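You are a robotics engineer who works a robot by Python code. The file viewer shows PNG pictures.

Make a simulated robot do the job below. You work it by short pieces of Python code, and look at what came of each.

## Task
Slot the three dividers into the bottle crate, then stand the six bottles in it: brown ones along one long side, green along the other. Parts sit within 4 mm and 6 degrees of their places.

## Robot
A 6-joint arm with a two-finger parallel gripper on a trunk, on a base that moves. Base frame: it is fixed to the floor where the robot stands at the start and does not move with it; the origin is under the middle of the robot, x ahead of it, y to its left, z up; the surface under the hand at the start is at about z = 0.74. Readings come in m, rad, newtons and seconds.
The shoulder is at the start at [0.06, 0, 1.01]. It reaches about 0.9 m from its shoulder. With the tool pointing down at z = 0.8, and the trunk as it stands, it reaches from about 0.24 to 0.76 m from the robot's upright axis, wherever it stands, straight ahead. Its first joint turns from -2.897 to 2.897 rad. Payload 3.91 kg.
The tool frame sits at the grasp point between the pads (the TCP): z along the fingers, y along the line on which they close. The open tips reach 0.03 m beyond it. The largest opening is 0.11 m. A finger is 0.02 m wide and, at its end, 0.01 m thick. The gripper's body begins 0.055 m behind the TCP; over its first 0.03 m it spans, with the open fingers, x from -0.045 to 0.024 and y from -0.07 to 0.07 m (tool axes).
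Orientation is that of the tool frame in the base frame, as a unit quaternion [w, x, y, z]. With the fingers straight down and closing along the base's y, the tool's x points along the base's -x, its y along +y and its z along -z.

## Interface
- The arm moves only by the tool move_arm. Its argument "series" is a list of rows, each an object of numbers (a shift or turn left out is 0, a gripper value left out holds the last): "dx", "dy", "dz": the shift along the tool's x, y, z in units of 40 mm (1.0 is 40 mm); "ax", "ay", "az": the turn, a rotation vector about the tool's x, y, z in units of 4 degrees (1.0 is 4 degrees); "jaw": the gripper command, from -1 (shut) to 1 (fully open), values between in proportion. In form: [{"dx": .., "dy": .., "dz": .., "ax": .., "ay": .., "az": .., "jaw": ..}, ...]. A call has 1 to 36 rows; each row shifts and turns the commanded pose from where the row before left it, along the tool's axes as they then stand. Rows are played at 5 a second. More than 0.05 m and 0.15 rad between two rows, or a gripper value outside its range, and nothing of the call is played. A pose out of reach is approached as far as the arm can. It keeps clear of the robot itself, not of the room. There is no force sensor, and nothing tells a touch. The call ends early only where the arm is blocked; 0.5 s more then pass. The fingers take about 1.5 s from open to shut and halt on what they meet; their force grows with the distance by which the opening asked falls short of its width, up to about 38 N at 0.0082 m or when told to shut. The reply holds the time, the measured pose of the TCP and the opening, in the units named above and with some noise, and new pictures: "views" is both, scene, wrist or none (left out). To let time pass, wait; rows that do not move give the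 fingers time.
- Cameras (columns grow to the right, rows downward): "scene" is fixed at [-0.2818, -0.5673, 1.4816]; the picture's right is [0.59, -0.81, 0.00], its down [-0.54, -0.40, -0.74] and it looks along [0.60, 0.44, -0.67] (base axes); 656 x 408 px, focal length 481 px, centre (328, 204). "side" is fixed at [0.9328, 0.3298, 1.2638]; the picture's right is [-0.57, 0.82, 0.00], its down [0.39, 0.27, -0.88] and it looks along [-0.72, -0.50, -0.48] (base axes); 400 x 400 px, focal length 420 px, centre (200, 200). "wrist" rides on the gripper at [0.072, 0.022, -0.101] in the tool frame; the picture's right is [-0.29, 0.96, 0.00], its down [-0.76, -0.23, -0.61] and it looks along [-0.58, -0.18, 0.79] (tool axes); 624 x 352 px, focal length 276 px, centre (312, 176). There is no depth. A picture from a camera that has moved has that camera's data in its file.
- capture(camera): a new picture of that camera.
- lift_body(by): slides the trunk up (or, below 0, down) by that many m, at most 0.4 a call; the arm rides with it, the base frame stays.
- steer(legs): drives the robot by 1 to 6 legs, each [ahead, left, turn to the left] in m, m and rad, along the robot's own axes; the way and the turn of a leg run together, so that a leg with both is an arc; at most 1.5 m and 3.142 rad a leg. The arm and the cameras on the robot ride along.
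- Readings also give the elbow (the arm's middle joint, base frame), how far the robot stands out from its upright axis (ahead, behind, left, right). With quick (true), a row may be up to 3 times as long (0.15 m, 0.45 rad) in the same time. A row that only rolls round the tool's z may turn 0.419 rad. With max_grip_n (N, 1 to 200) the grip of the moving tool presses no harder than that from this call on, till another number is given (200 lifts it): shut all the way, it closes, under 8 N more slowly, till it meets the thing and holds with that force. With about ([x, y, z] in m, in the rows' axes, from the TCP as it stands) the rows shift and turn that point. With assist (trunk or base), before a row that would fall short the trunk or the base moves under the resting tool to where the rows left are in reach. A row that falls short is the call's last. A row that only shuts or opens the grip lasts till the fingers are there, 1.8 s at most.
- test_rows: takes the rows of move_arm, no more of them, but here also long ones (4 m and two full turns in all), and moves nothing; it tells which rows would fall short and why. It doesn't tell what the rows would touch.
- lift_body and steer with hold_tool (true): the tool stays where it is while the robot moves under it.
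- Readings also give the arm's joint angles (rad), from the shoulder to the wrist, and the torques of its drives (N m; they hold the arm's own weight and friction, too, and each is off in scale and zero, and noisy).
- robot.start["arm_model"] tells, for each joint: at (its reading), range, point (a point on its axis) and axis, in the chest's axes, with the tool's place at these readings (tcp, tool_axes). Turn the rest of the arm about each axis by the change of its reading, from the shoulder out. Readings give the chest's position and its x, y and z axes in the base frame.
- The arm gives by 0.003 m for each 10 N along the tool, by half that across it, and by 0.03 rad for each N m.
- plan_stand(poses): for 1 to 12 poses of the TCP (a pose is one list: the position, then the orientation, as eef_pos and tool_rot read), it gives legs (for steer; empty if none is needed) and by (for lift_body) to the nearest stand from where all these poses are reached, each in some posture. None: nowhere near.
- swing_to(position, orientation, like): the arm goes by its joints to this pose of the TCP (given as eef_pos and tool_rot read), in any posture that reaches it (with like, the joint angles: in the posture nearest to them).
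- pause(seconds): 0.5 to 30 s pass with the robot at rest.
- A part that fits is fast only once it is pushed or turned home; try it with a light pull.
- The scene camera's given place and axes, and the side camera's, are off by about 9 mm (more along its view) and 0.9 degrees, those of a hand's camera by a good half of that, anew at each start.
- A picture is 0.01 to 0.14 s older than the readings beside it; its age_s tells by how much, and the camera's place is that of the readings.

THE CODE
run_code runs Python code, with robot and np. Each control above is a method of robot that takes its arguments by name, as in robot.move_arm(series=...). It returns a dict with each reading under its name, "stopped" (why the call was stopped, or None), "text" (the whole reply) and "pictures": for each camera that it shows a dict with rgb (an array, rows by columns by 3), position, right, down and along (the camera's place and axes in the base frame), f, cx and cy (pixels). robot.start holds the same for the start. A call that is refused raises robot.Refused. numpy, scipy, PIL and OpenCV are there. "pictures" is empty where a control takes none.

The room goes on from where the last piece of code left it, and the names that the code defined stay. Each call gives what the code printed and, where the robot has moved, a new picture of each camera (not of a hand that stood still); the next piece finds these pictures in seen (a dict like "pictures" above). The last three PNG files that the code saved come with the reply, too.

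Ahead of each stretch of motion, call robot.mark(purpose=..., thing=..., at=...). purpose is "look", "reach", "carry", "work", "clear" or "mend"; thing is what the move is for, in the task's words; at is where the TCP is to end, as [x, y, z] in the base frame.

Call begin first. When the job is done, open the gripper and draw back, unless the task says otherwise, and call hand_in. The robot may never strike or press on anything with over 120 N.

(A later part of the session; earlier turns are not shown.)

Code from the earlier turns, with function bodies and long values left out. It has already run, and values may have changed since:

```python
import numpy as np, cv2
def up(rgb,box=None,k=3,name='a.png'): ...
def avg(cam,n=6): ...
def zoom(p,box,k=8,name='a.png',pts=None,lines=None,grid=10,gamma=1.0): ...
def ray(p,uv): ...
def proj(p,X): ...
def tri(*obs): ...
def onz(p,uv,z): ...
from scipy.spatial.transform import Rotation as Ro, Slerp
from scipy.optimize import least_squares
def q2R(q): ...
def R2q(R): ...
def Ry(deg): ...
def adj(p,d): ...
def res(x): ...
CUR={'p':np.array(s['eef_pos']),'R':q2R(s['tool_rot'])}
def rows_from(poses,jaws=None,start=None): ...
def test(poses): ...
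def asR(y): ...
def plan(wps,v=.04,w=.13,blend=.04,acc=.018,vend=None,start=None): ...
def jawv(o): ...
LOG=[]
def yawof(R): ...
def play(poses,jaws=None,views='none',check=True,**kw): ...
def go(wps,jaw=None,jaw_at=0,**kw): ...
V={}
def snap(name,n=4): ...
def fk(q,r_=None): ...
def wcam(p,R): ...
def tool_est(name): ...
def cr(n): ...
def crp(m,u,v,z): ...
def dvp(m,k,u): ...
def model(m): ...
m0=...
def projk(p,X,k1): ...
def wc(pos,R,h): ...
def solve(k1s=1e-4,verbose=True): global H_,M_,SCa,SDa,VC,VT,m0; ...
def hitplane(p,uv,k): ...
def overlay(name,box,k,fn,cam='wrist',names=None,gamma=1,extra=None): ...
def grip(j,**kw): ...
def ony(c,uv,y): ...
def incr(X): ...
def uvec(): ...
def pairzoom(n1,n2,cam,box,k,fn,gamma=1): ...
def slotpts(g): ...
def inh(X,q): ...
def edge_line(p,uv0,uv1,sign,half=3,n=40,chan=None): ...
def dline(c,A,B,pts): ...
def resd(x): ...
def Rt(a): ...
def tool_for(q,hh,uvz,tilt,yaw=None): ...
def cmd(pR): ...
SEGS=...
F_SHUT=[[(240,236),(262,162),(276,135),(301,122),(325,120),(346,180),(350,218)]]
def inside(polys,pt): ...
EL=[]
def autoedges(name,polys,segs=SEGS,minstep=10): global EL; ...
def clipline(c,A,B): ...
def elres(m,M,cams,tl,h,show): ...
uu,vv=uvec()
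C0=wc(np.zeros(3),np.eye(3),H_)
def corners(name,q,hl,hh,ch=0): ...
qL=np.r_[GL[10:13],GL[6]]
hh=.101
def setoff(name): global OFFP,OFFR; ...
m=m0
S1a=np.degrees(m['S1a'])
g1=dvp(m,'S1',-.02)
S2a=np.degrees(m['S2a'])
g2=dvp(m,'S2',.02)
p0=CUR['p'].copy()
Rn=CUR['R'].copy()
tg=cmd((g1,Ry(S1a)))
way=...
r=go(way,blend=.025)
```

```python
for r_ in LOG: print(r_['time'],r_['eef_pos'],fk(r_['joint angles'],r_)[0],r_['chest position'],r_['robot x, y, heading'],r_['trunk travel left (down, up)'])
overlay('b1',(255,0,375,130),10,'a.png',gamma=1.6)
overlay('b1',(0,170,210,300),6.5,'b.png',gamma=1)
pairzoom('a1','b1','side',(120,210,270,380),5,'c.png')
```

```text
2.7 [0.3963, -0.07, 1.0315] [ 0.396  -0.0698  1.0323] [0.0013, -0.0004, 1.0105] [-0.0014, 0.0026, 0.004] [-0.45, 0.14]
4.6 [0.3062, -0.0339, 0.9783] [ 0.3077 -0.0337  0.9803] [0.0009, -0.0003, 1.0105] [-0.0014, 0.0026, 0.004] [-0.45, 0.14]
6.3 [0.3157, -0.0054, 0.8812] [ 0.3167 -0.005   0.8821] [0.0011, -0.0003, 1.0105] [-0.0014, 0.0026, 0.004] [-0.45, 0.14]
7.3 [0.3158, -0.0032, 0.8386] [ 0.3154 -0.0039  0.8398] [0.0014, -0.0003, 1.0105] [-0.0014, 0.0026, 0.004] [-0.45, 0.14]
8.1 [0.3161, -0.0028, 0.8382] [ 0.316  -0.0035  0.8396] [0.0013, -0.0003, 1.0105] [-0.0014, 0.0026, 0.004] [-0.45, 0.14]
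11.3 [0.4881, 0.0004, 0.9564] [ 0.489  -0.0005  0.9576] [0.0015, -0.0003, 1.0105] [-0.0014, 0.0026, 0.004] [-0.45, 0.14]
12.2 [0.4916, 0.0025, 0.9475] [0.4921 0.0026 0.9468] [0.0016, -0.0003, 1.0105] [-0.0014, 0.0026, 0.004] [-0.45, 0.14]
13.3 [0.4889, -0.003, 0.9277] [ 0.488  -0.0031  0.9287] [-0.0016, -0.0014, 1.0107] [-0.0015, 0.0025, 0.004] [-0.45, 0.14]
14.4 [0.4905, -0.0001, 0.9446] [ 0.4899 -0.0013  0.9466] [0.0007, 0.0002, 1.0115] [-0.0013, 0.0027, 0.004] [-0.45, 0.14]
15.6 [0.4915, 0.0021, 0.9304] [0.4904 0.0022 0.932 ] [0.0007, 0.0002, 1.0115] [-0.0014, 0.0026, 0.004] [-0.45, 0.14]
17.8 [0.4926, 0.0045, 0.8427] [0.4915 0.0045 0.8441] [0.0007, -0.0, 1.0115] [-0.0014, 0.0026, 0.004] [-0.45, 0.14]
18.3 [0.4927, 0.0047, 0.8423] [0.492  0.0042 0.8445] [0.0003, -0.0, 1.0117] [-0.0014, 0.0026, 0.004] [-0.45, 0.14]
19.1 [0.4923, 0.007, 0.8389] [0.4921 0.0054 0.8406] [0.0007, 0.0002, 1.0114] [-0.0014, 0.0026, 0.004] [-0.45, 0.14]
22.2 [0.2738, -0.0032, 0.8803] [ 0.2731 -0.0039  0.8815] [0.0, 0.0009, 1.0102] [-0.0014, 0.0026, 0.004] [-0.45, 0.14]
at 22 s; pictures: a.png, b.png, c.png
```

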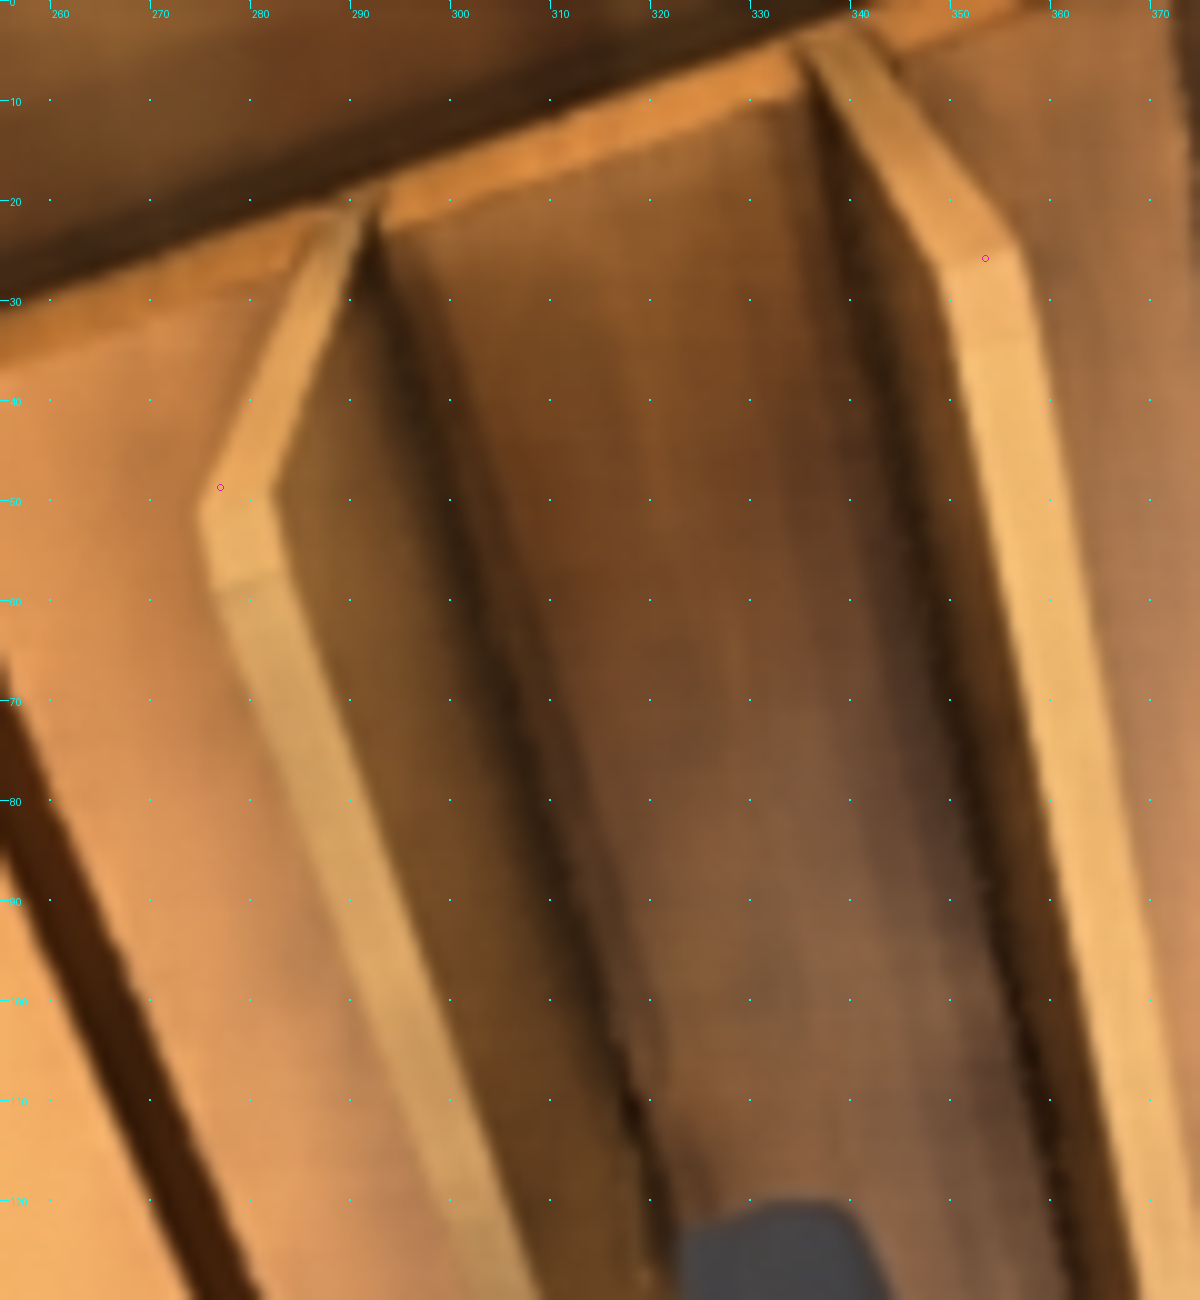

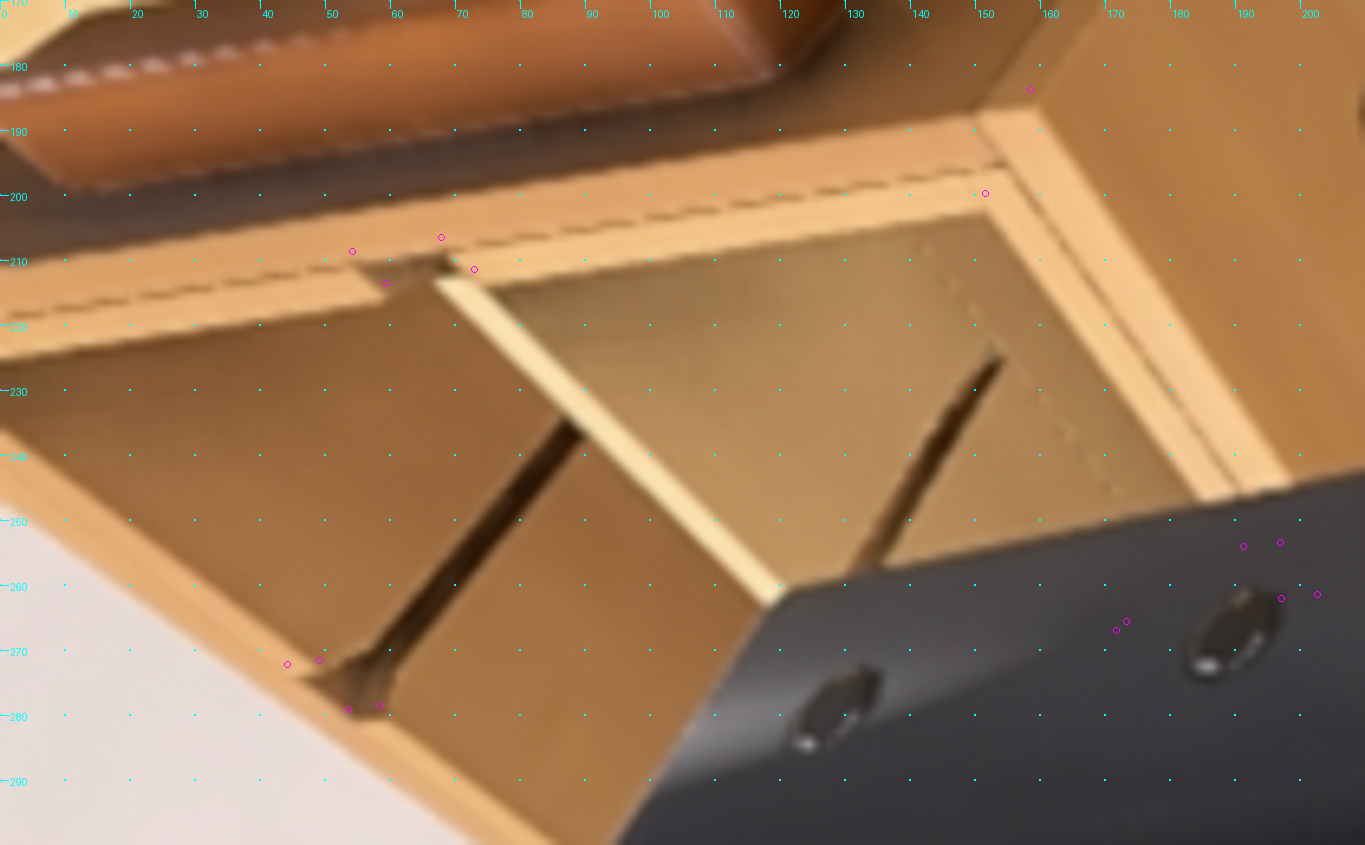

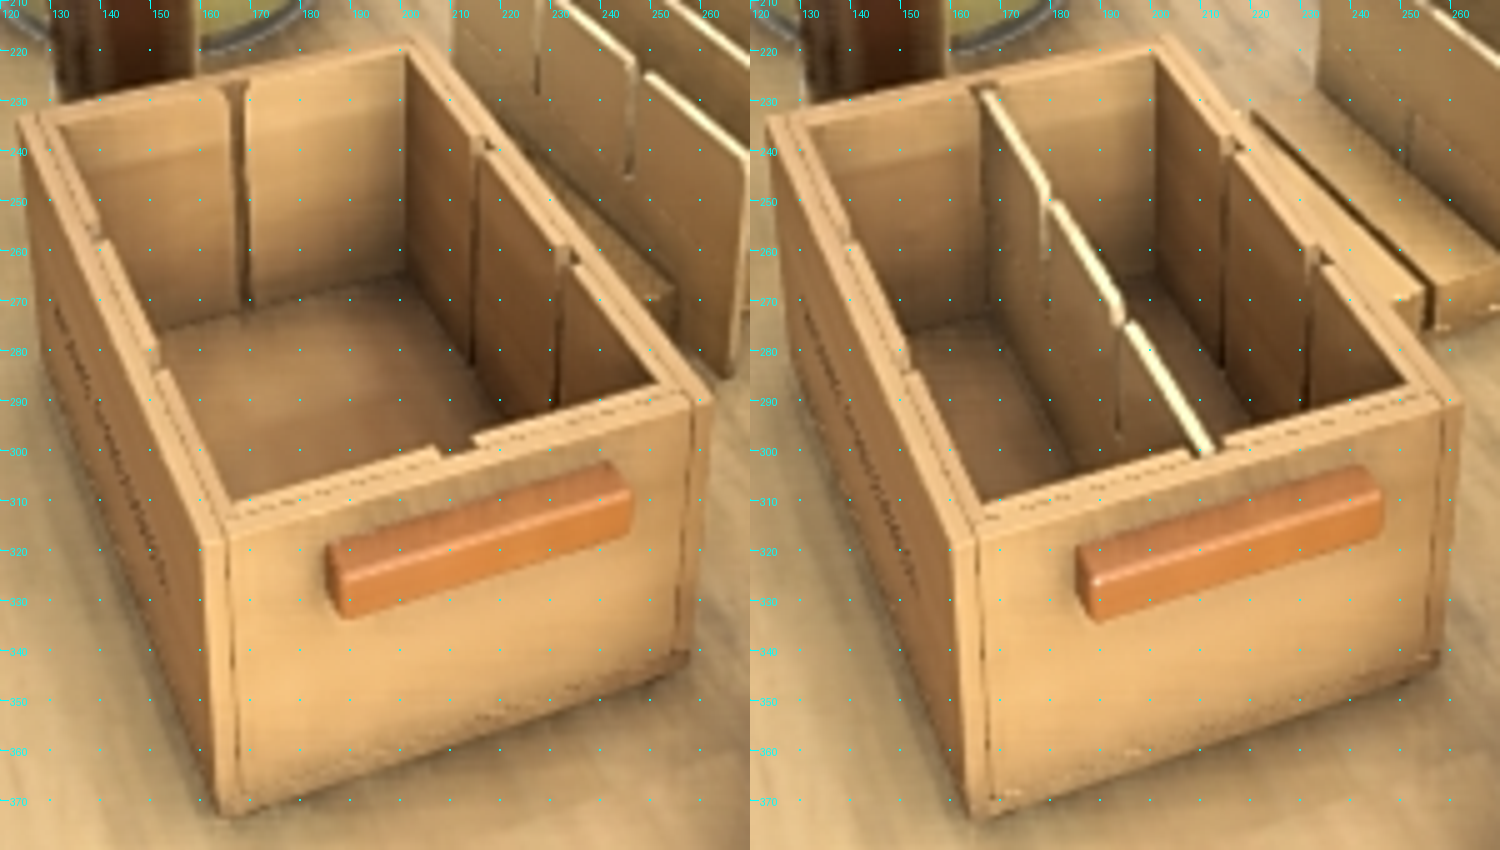

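```python
ztl=tool_est('b1')[0][2]-m['dz']
a=onz(C0,(279.8,58.3),ztl);b=onz(C0,(305,130),ztl);print(a,b,onz(C0,(278.5,50),ztl+.003))
c2=onz(C0,(354.2,34),ztl);print('S2',c2,onz(C0,(365.3,110),ztl),onz(C0,(386,205),ztl))
dx=a[0]-.047;dy=(a[1]+b[1])/2
print(dx,dy)
r=go([(CUR['p']+CUR['R']@[dx,dy,0]+[0,0,-.0425],CUR['R'])],v=.02)
w=snap('b2');zoom(w,(230,0,340,190),7,'a.png',gamma=1.4)
```

```text
[0.0476 0.0009 0.0367] [0.0056 0.001  0.0367] [0.0509 0.0012 0.0397]
S2 [0.0478 0.0389 0.0367] [0.008  0.0373 0.0367] [-0.0688  0.0391  0.0367]
0.0005835380657154138 0.0009770762231970827
3 rows t 23.2 pos [0.2717, -0.0045, 0.8377] err [ 2.5  1.9 -1.8] rot err [ 0.1   0.12 -0.19] open 0.0244 stopped None
at 23 s; pictures: scene, wrist, side, a.png
```

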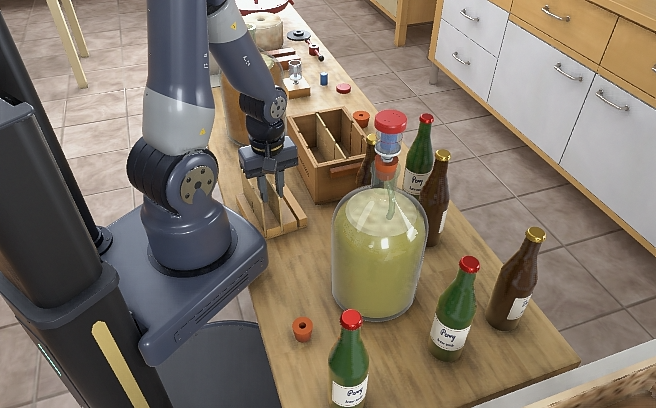

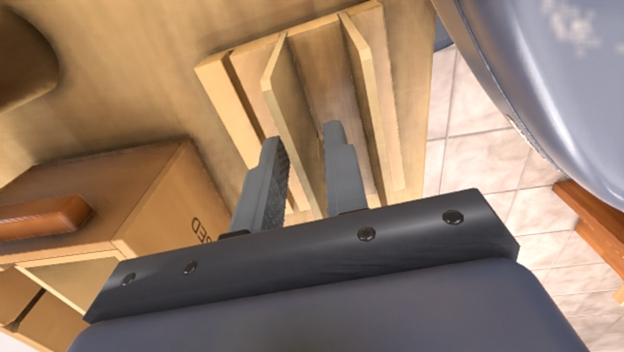

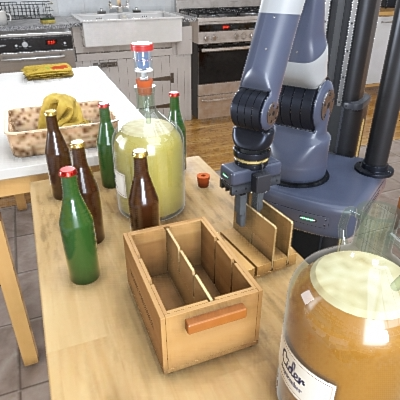

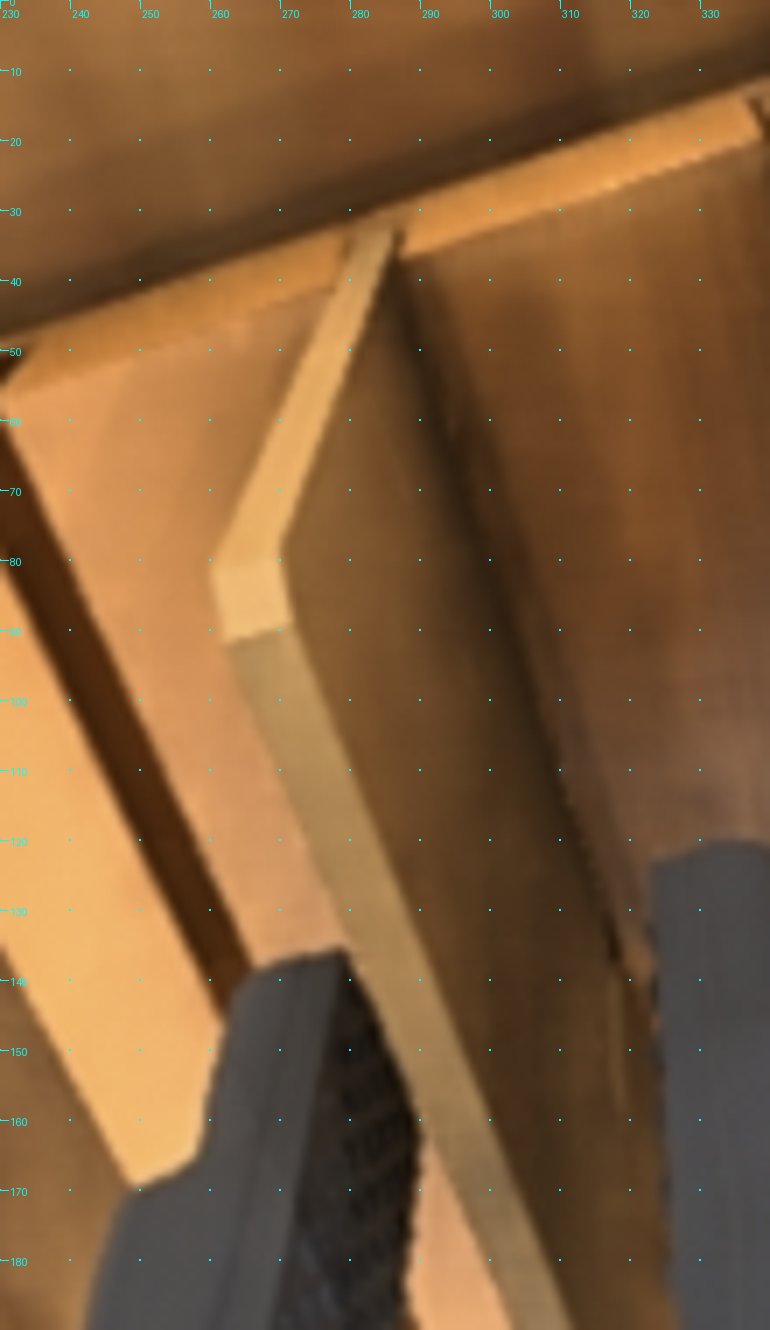

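```python
ztl=-.006
a=onz(C0,(267,90.5),ztl);b=onz(C0,(307.5,190),ztl);print(a,b)
assert abs(a[1])<.0015
r=grip(-1);w=snap('b3');assert .002<r['opening']<.006
HS=.0701;hs=.100
qS=np.array([a[0]-.0671,ztl,0,-.0003])
OFFP=np.array([0,0,0.]);OFFR=np.radians([-.2,.15,0])
ca=np.degrees(m['ca'])
t1=cmd(tool_for(qS,hs,(-m['c']+.0007,0,.012),2.5,ca-90))
robot.mark(purpose='carry',thing='first short divider',at=tool_for(qS,hs,(-m['c'],0,-.1),0,ca-90)[0].tolist())
p0=CUR['p'].copy();Rn=CUR['R'].copy()
r=go([(p0+[0,0,.04],Rn,.02),([p0[0],p0[1],.975],Rn),([t1[0][0],t1[0][1],.98],t1[1]),(t1[0],t1[1],.012)],blend=.025)
w=snap('b4')
overlay('b4',(100,0,520,260),3.3,'a.png',names=[k for k in M_ if k[0] not in 'LS'])
zoom(w,(230,0,340,130),9,'b.png',gamma=1.3)
```

```text
[ 0.0471 -0.0001 -0.006 ] [-0.0047  0.     -0.006 ]
t 24.0 open 0.0032 [0.2721, -0.0055, 0.8364] None
21 rows t 28.6 pos [0.4527, -0.0142, 0.9559] err [ 0.7 -0.8  0. ] rot err [-0.03  0.2  -0.01] open 0.0032 stopped None
at 29 s; pictures: scene, wrist, side, a.png, b.png
```

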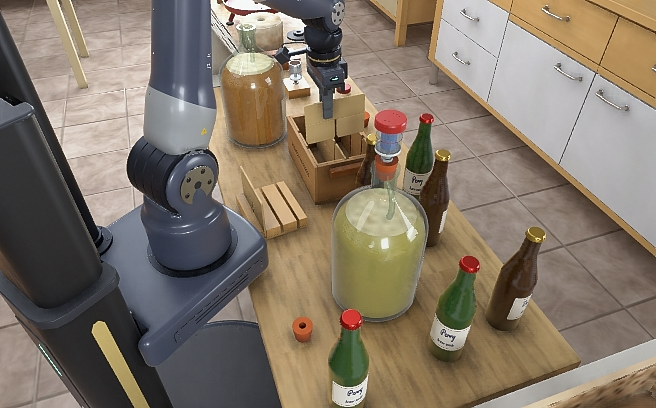

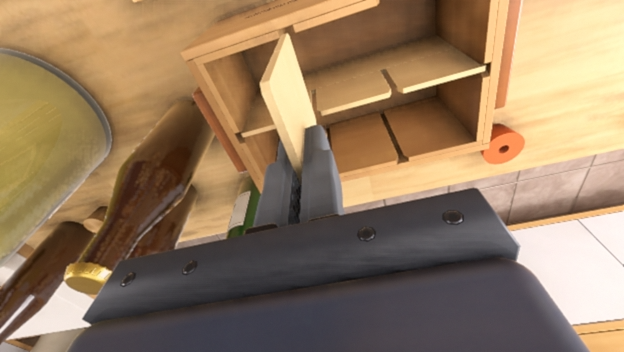

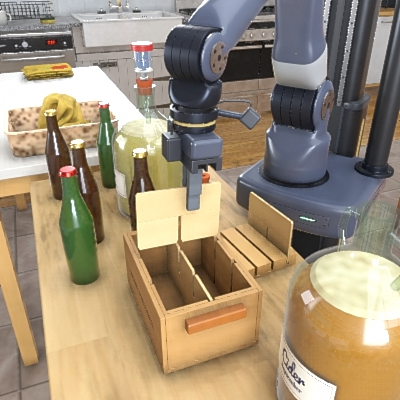

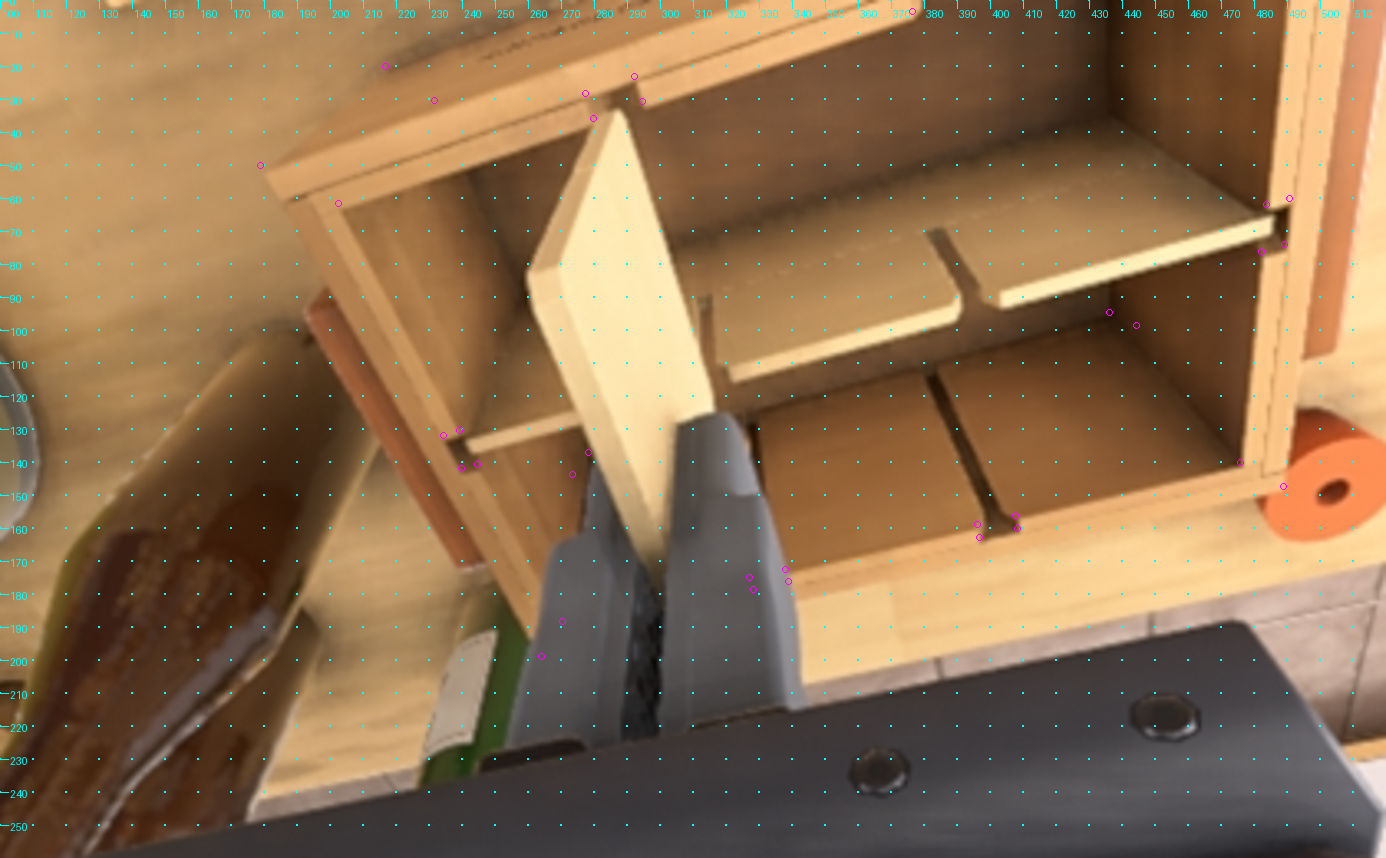

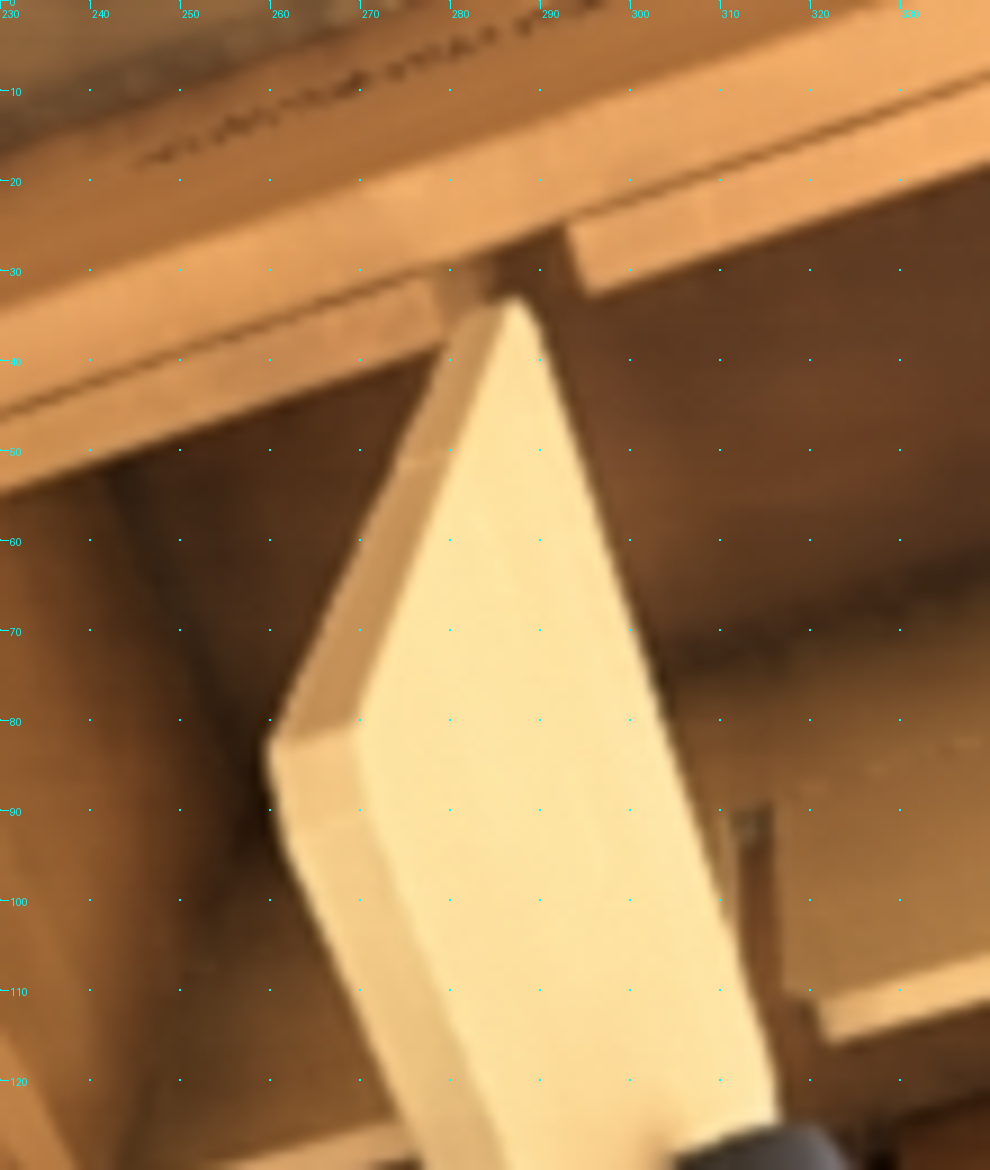

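```python
def locate(name,obs,polys,segs=SEGS,sp=.002,sr=.004):
    te=tool_est(name)
    def tl(d): return te[0]+d[:3],Ro.from_rotvec(d[3:]).as_matrix()@te[1]
    def res(d,ue):
        c=wc(*tl(d),H_);r=[d[:3]/sp,d[3:]/sr]
        for n,uv in obs.items(): r.append((proj(c,M_[n])-uv)/.6)
        if ue:
            for nm,a,b,pts in EL:
                if nm==name: r.append(dline(c,*clipline(c,M_[a],M_[b]),pts)/(.15*np.sqrt(len(pts))))
        return np.concatenate(r)
    d=least_squares(res,np.zeros(6),args=(False,),x_scale=.001).x
    for it in range(2):
        VC[name]=wc(*tl(d),H_);cnt=autoedges(name,polys,segs)
        o=least_squares(res,d,args=(True,),x_scale=.001,loss='soft_l1');d=o.x
    VT[name]=tl(d);VC[name]=wc(*tl(d),H_)
    print(name,'cost',round(o.cost,1),'d',(d*1000).round(1),'sd',(np.sqrt(np.diag(np.linalg.inv(o.jac.T@o.jac)))*1000).round(2),cnt)
DIVS=[[(278,30),(291,29),(322,125),(300,185),(274,135),(256,84)]]
locate('b4',{'sb+--':(278,30.1),'sb+-+':(292.9,25.1),'sm+-+':(295.4,33),'Co':(180,52.7),'Ci':(202.4,63.9),'Bi':(476.7,141.5),'em++':(484.8,63.9),'em+-':(482.7,77.9),'sb-+-':(397.6,164.5),'sb-++':(409.7,161.5)},F_SHUT+DIVS)
def endpts(hl,hh,ch,t=.002): return np.array([[hl-ch,t,0],[hl,t,ch],[hl,t,hh-ch],[hl-ch,-t,0],[hl,-t,ch],[hl,-t,hh-ch]])
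def fitS(name,pts,q0):
    p=V[name]['wrist'];pts=np.array(pts)
    def sh(a,b,f=.1): a,b=np.array(a),np.array(b);return a+(b-a)*f,b+(a-b)*f
    e1=edge_line(p,*sh(pts[1],pts[2]),0,half=2);e2=edge_line(p,*sh(pts[3],(pts[3][0]+14,pts[3][1]+34)),0,half=2)
    def res(x):
        q=np.r_[x[:3],x[3]];hh,ch=x[4:6];r=[(proj(C0,inh(endpts(HS,hh,ch),q))-pts).ravel()/.4]
        r.append(dline(C0,*inh([[HS,.002,0],[HS,.002,hh]],q),e1)/1.);r.append(dline(C0,*inh([[HS,-.002,0],[0,-.002,0]],q),e2)/1.)
        r.append([(x[1]-q0[1])/.0012,(x[3]+.0003)/.0003,x[2]/.02,(hh-.0995)/.001,(ch-.003)/.0005]);return np.concatenate(r)
    o=least_squares(res,np.r_[q0,.1,.003],x_scale=.001);print('inhand',o.cost,o.x*1000,np.degrees(o.x[2]),np.sqrt(np.diag(np.linalg.inv(o.jac.T@o.jac)))*1000);return o.x[:4],o.x[4]
qS,hs=fitS('b4',[(270.6,90.8),(269.3,80.4),(286.8,32.9),(261.7,93.3),(259.8,82.9),(281.5,34.8)],qS)
cs=corners('b4',qS,HS,hs);print(np.array([incr(c) for c in cs])*1000)
overlay('b4',(120,170,240,270),11,'a.png',cam='side',names=['sb+--','sb+-+','sm+--','sm+-+','sb---','sb--+','sm---','sm--+','Do','Co'],extra=cs)
overlay('b4',(290,85,380,165),12,'b.png',cam='scene',names=['sb+--','sb+-+','sm+--','sm+-+','sb---','sb--+','sm---','sm--+','Ao','Bo'],extra=cs)
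```

```text
b4 cost 11.7 d [-1.1  0.3 -0.9  2.  -0.8 -0.1] sd [0.21 0.34 0.16 2.31 1.61 0.89] {'sm++-sm+-+': 14, 'sm+--Ci': 13, 'Ciem-+': 15, 'em--Di': 7, 'sm--+sm-+-': 12, 'sm-++Bi': 15, 'Biem+-': 15, 'em++Ai': 10, 'AoCo': 25, 'CoDo': 27, 'DoBo': 23, 'BoAo': 29}
inhand 3.5883419875760736 [-20.4626  -5.9081  -1.0626  -0.5845  99.1637   3.0416] -0.060881402311980054 [0.2086 0.7092 2.0398 0.1846 0.8319 0.1103]
[[-34.6872  73.7292 108.1548]
 [-34.231   69.7206   9.0732]
 [-34.7522 -66.3563 113.8219]
 [-34.296  -70.3648  14.7402]]
at 29 s; pictures: a.png, b.png
```

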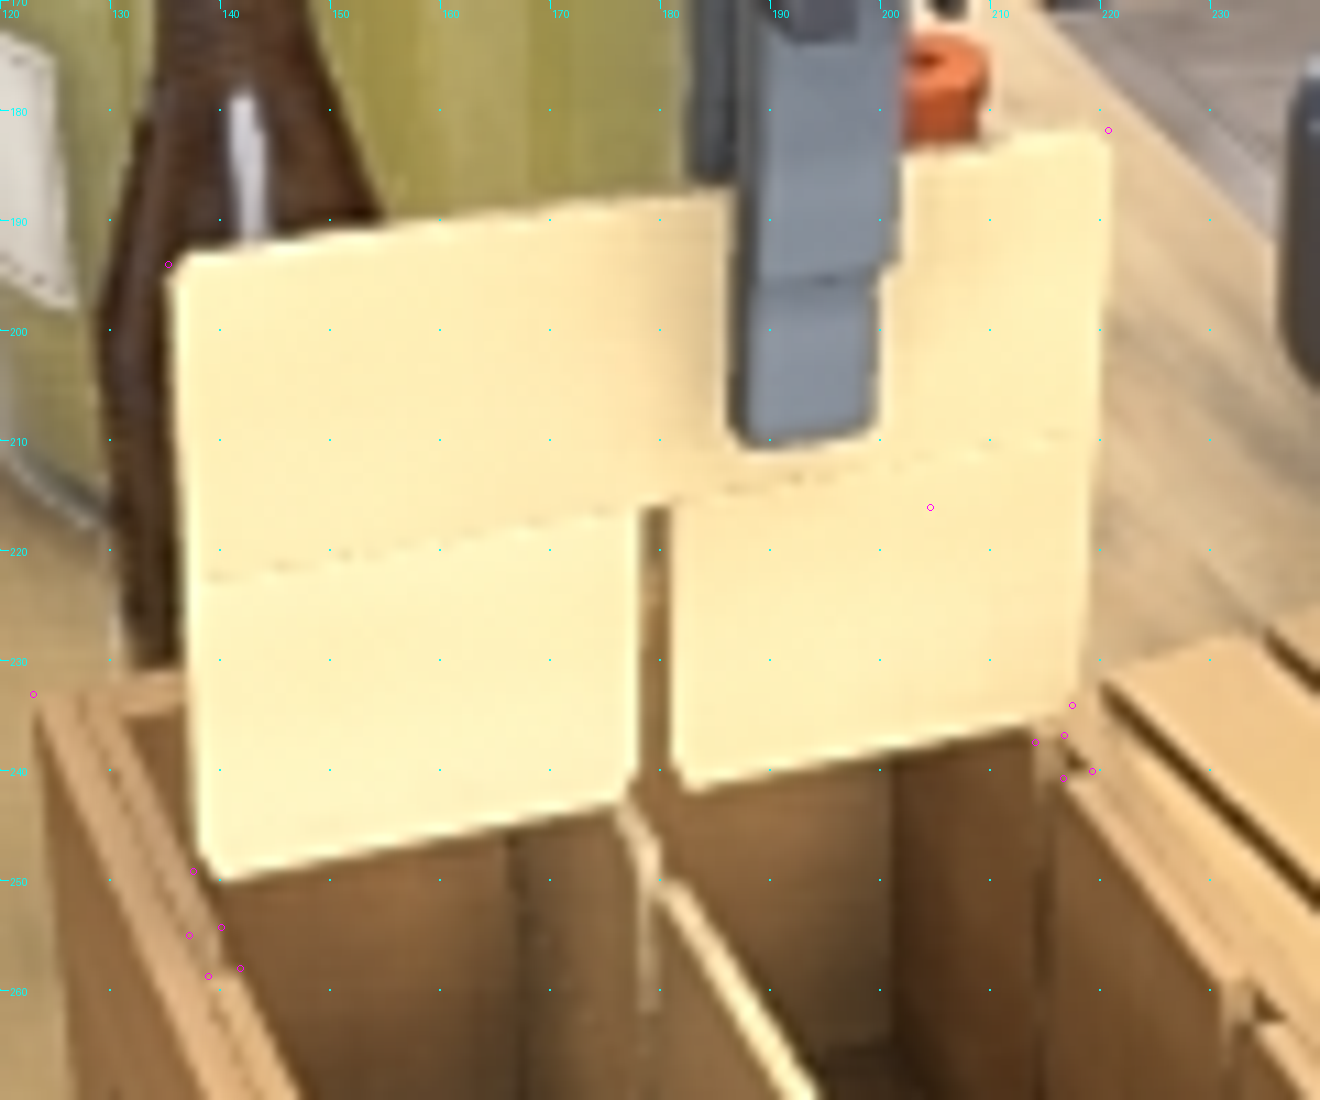

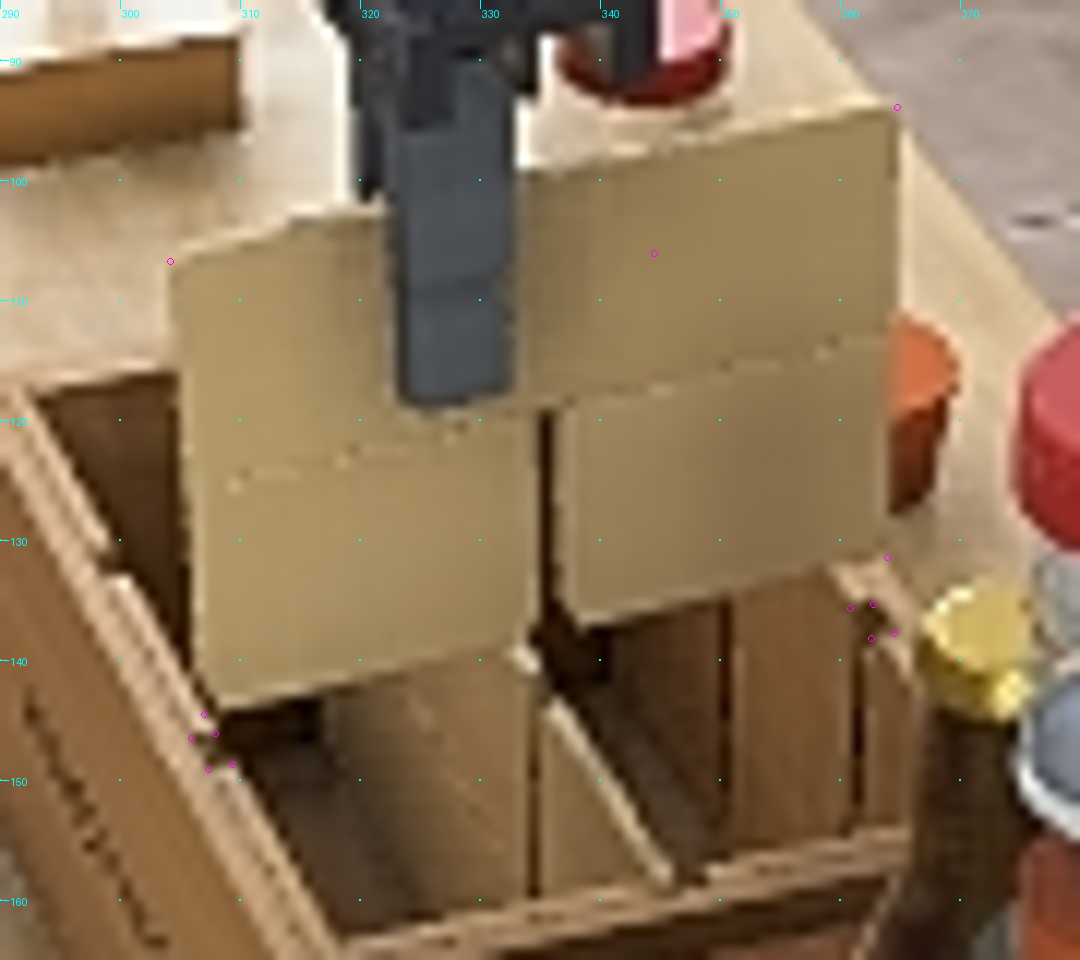

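```python
setoff('b4');c_=m['c']
r=go([cmd(tool_for(qS,hs,(-c_,-.0003,-.0005),2.6,ca-90)),cmd(tool_for(qS,hs,(-c_,.0006,-.0012),2.5,ca-90))+(.0015,),cmd(tool_for(qS,hs,(-c_,.0005,-.014),.5,ca-90))],v=.006,w=.02,blend=.0005)
w=snap('b5');print(r['joint torques'],V['b4']['r']['joint torques'])
def relocate(name,polys,ref):
    # start from the shift found in the view before, then refine on the edges
    te=tool_est(name);tr=tool_est(ref);best=None
    for p0_ in (te[0]+VT[ref][0]-tr[0],V[name]['cmd'][0]+VT[ref][0]-V[ref]['cmd'][0],te[0]):
        VC[name]=wc(p0_,te[1],H_);n=sum(autoedges(name,polys).values())
        if best is None or n>best[0]: best=(n,VC[name])
    locate(name,{k:proj(best[1],M_[k]) for k in('Ci','Bi','sm+-+')},polys)
relocate('b5',F_SHUT+DIVS,'b4')
cs=corners('b5',qS,HS,hs);print(np.array([incr(c) for c in cs])*1000)
overlay('b5',(100,0,520,260),3.3,'a.png',names=[k for k in M_ if k[0] not in 'LS'],extra=inh(endpts(HS,hs,.003),qS)@VT['b5'][1].T+VT['b5'][0])
overlay('b5',(120,180,240,280),8,'b.png',cam='side',names=['sb+--','sb+-+','sb---','sb--+','Do','Co'],extra=cs)
```

```text
off [-0.51   -1.1772 -0.7977] [ 0.0881  0.1063 -0.0153]
5 rows t 30.0 pos [0.4559, -0.0138, 0.9302] err [ 1.7  0.  -0.5] rot err [-0.36  0.44 -0.14] open 0.0032 stopped None
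[-0.87, -13.8, -0.1, -6.56, 0.55, -0.59, -0.16] [0.68, -12.7, -0.02, -5.5, 0.05, 0.05, -0.19]
b5 cost 10.8 d [-0.3 -0.1 -1.   0.1 -0.8 -0.6] sd [0.17 0.29 0.13 2.28 1.44 0.9 ] {'sm++-sm+-+': 13, 'sm+--Ci': 14, 'Ciem-+': 15, 'em--Di': 7, 'sm--+sm-+-': 12, 'sm-++Bi': 15, 'Biem+-': 15, 'em++Ai': 11, 'AoCo': 27, 'CoDo': 28, 'DoBo': 30, 'BoAo': 28}
[[-32.6133  70.0136  83.3456]
 [-33.4551  69.0923 -15.8103]
 [-33.0922 -70.1795  84.6522]
 [-33.934  -71.1008 -14.5037]]
at 30 s; pictures: scene, wrist, side, a.png, b.png
```

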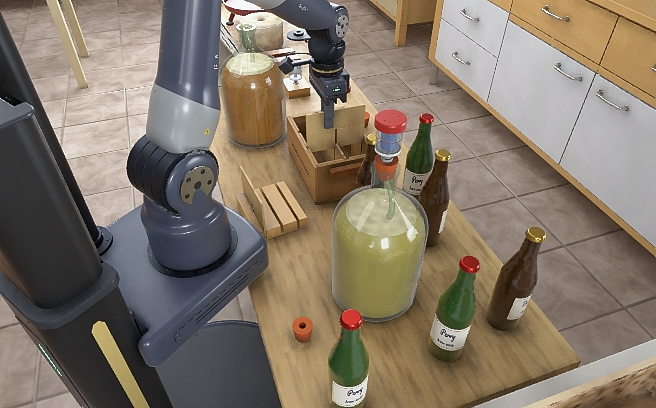

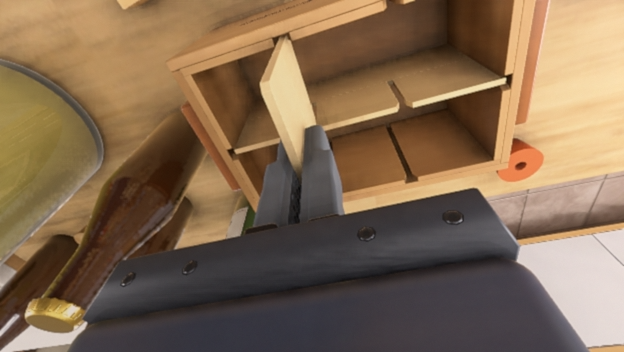

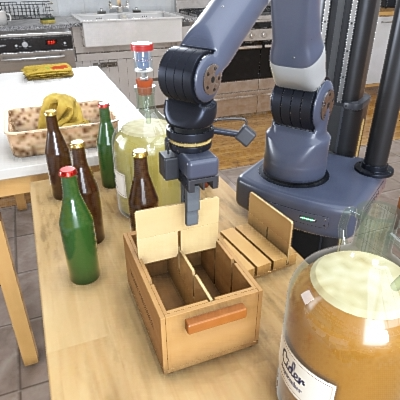

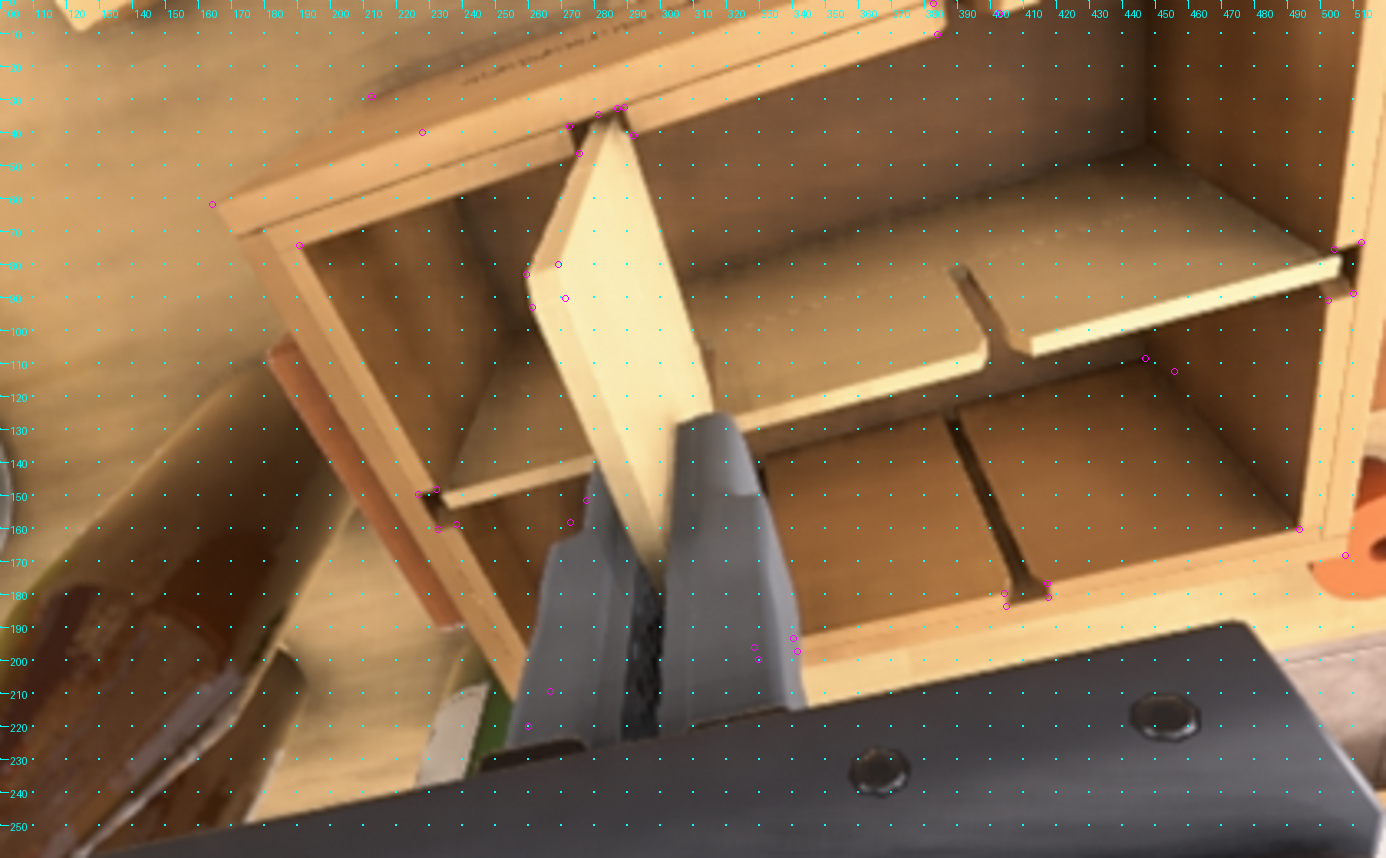

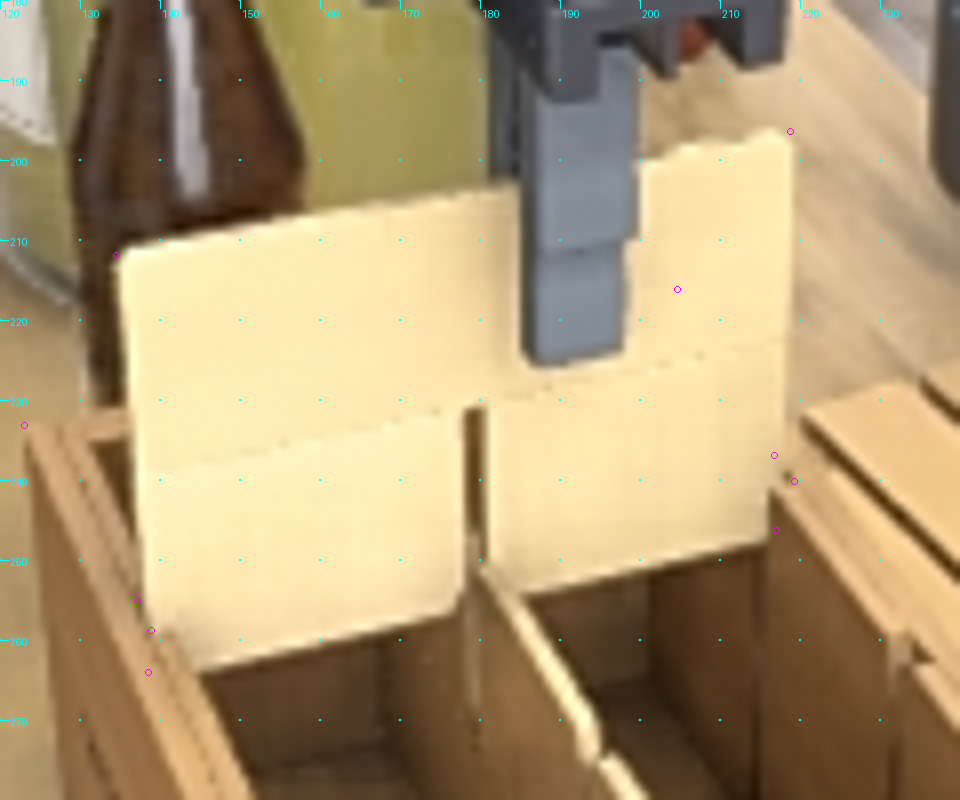

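```python
setoff('b5')
r=go([cmd(tool_for(qS,hs,(-c_,0,-.03),0,ca-90)),cmd(tool_for(qS,hs,(-c_,0,-.09),0,ca-90)),cmd(tool_for(qS,hs,(-c_,0,-.1035),0,ca-90))+(.006,)],v=.014,acc=.008,blend=.001)
w=snap('b6');print(r['joint torques'])
cs=corners('b6',qS,HS,hs);print(np.array([incr(c) for c in cs])*1000)
overlay('b6',(0,0,624,300),2.25,'a.png',names=[k for k in M_ if k[0] not in 'LS'],extra=inh(endpts(HS,hs,.003),qS)@tool_est('b6')[1].T+tool_est('b6')[0])
overlay('b6',(115,200,275,330),8,'b.png',cam='side',names=['sb+--','sb+-+','sb---','sb--+','Do','Co','Ao','Bo'],extra=cs)
```

```text
off [ 1.2554 -1.1436 -1.9756] [-0.3342  0.3457 -0.216 ]
9 rows t 32.1 pos [0.4538, -0.0157, 0.8425] err [ 0.3 -1.1 -0.1] rot err [-0.11  0.22 -0.34] open 0.0032 stopped None
[-1.22, -13.81, 0.44, -4.8, 0.61, -0.73, -0.28]
[[ -33.747    70.1342   -2.4755]
 [ -33.4      70.0422 -101.6386]
 [ -33.9014  -70.0657   -2.346 ]
 [ -33.5543  -70.1576 -101.5091]]
at 32 s; pictures: scene, wrist, side, a.png, b.png
```

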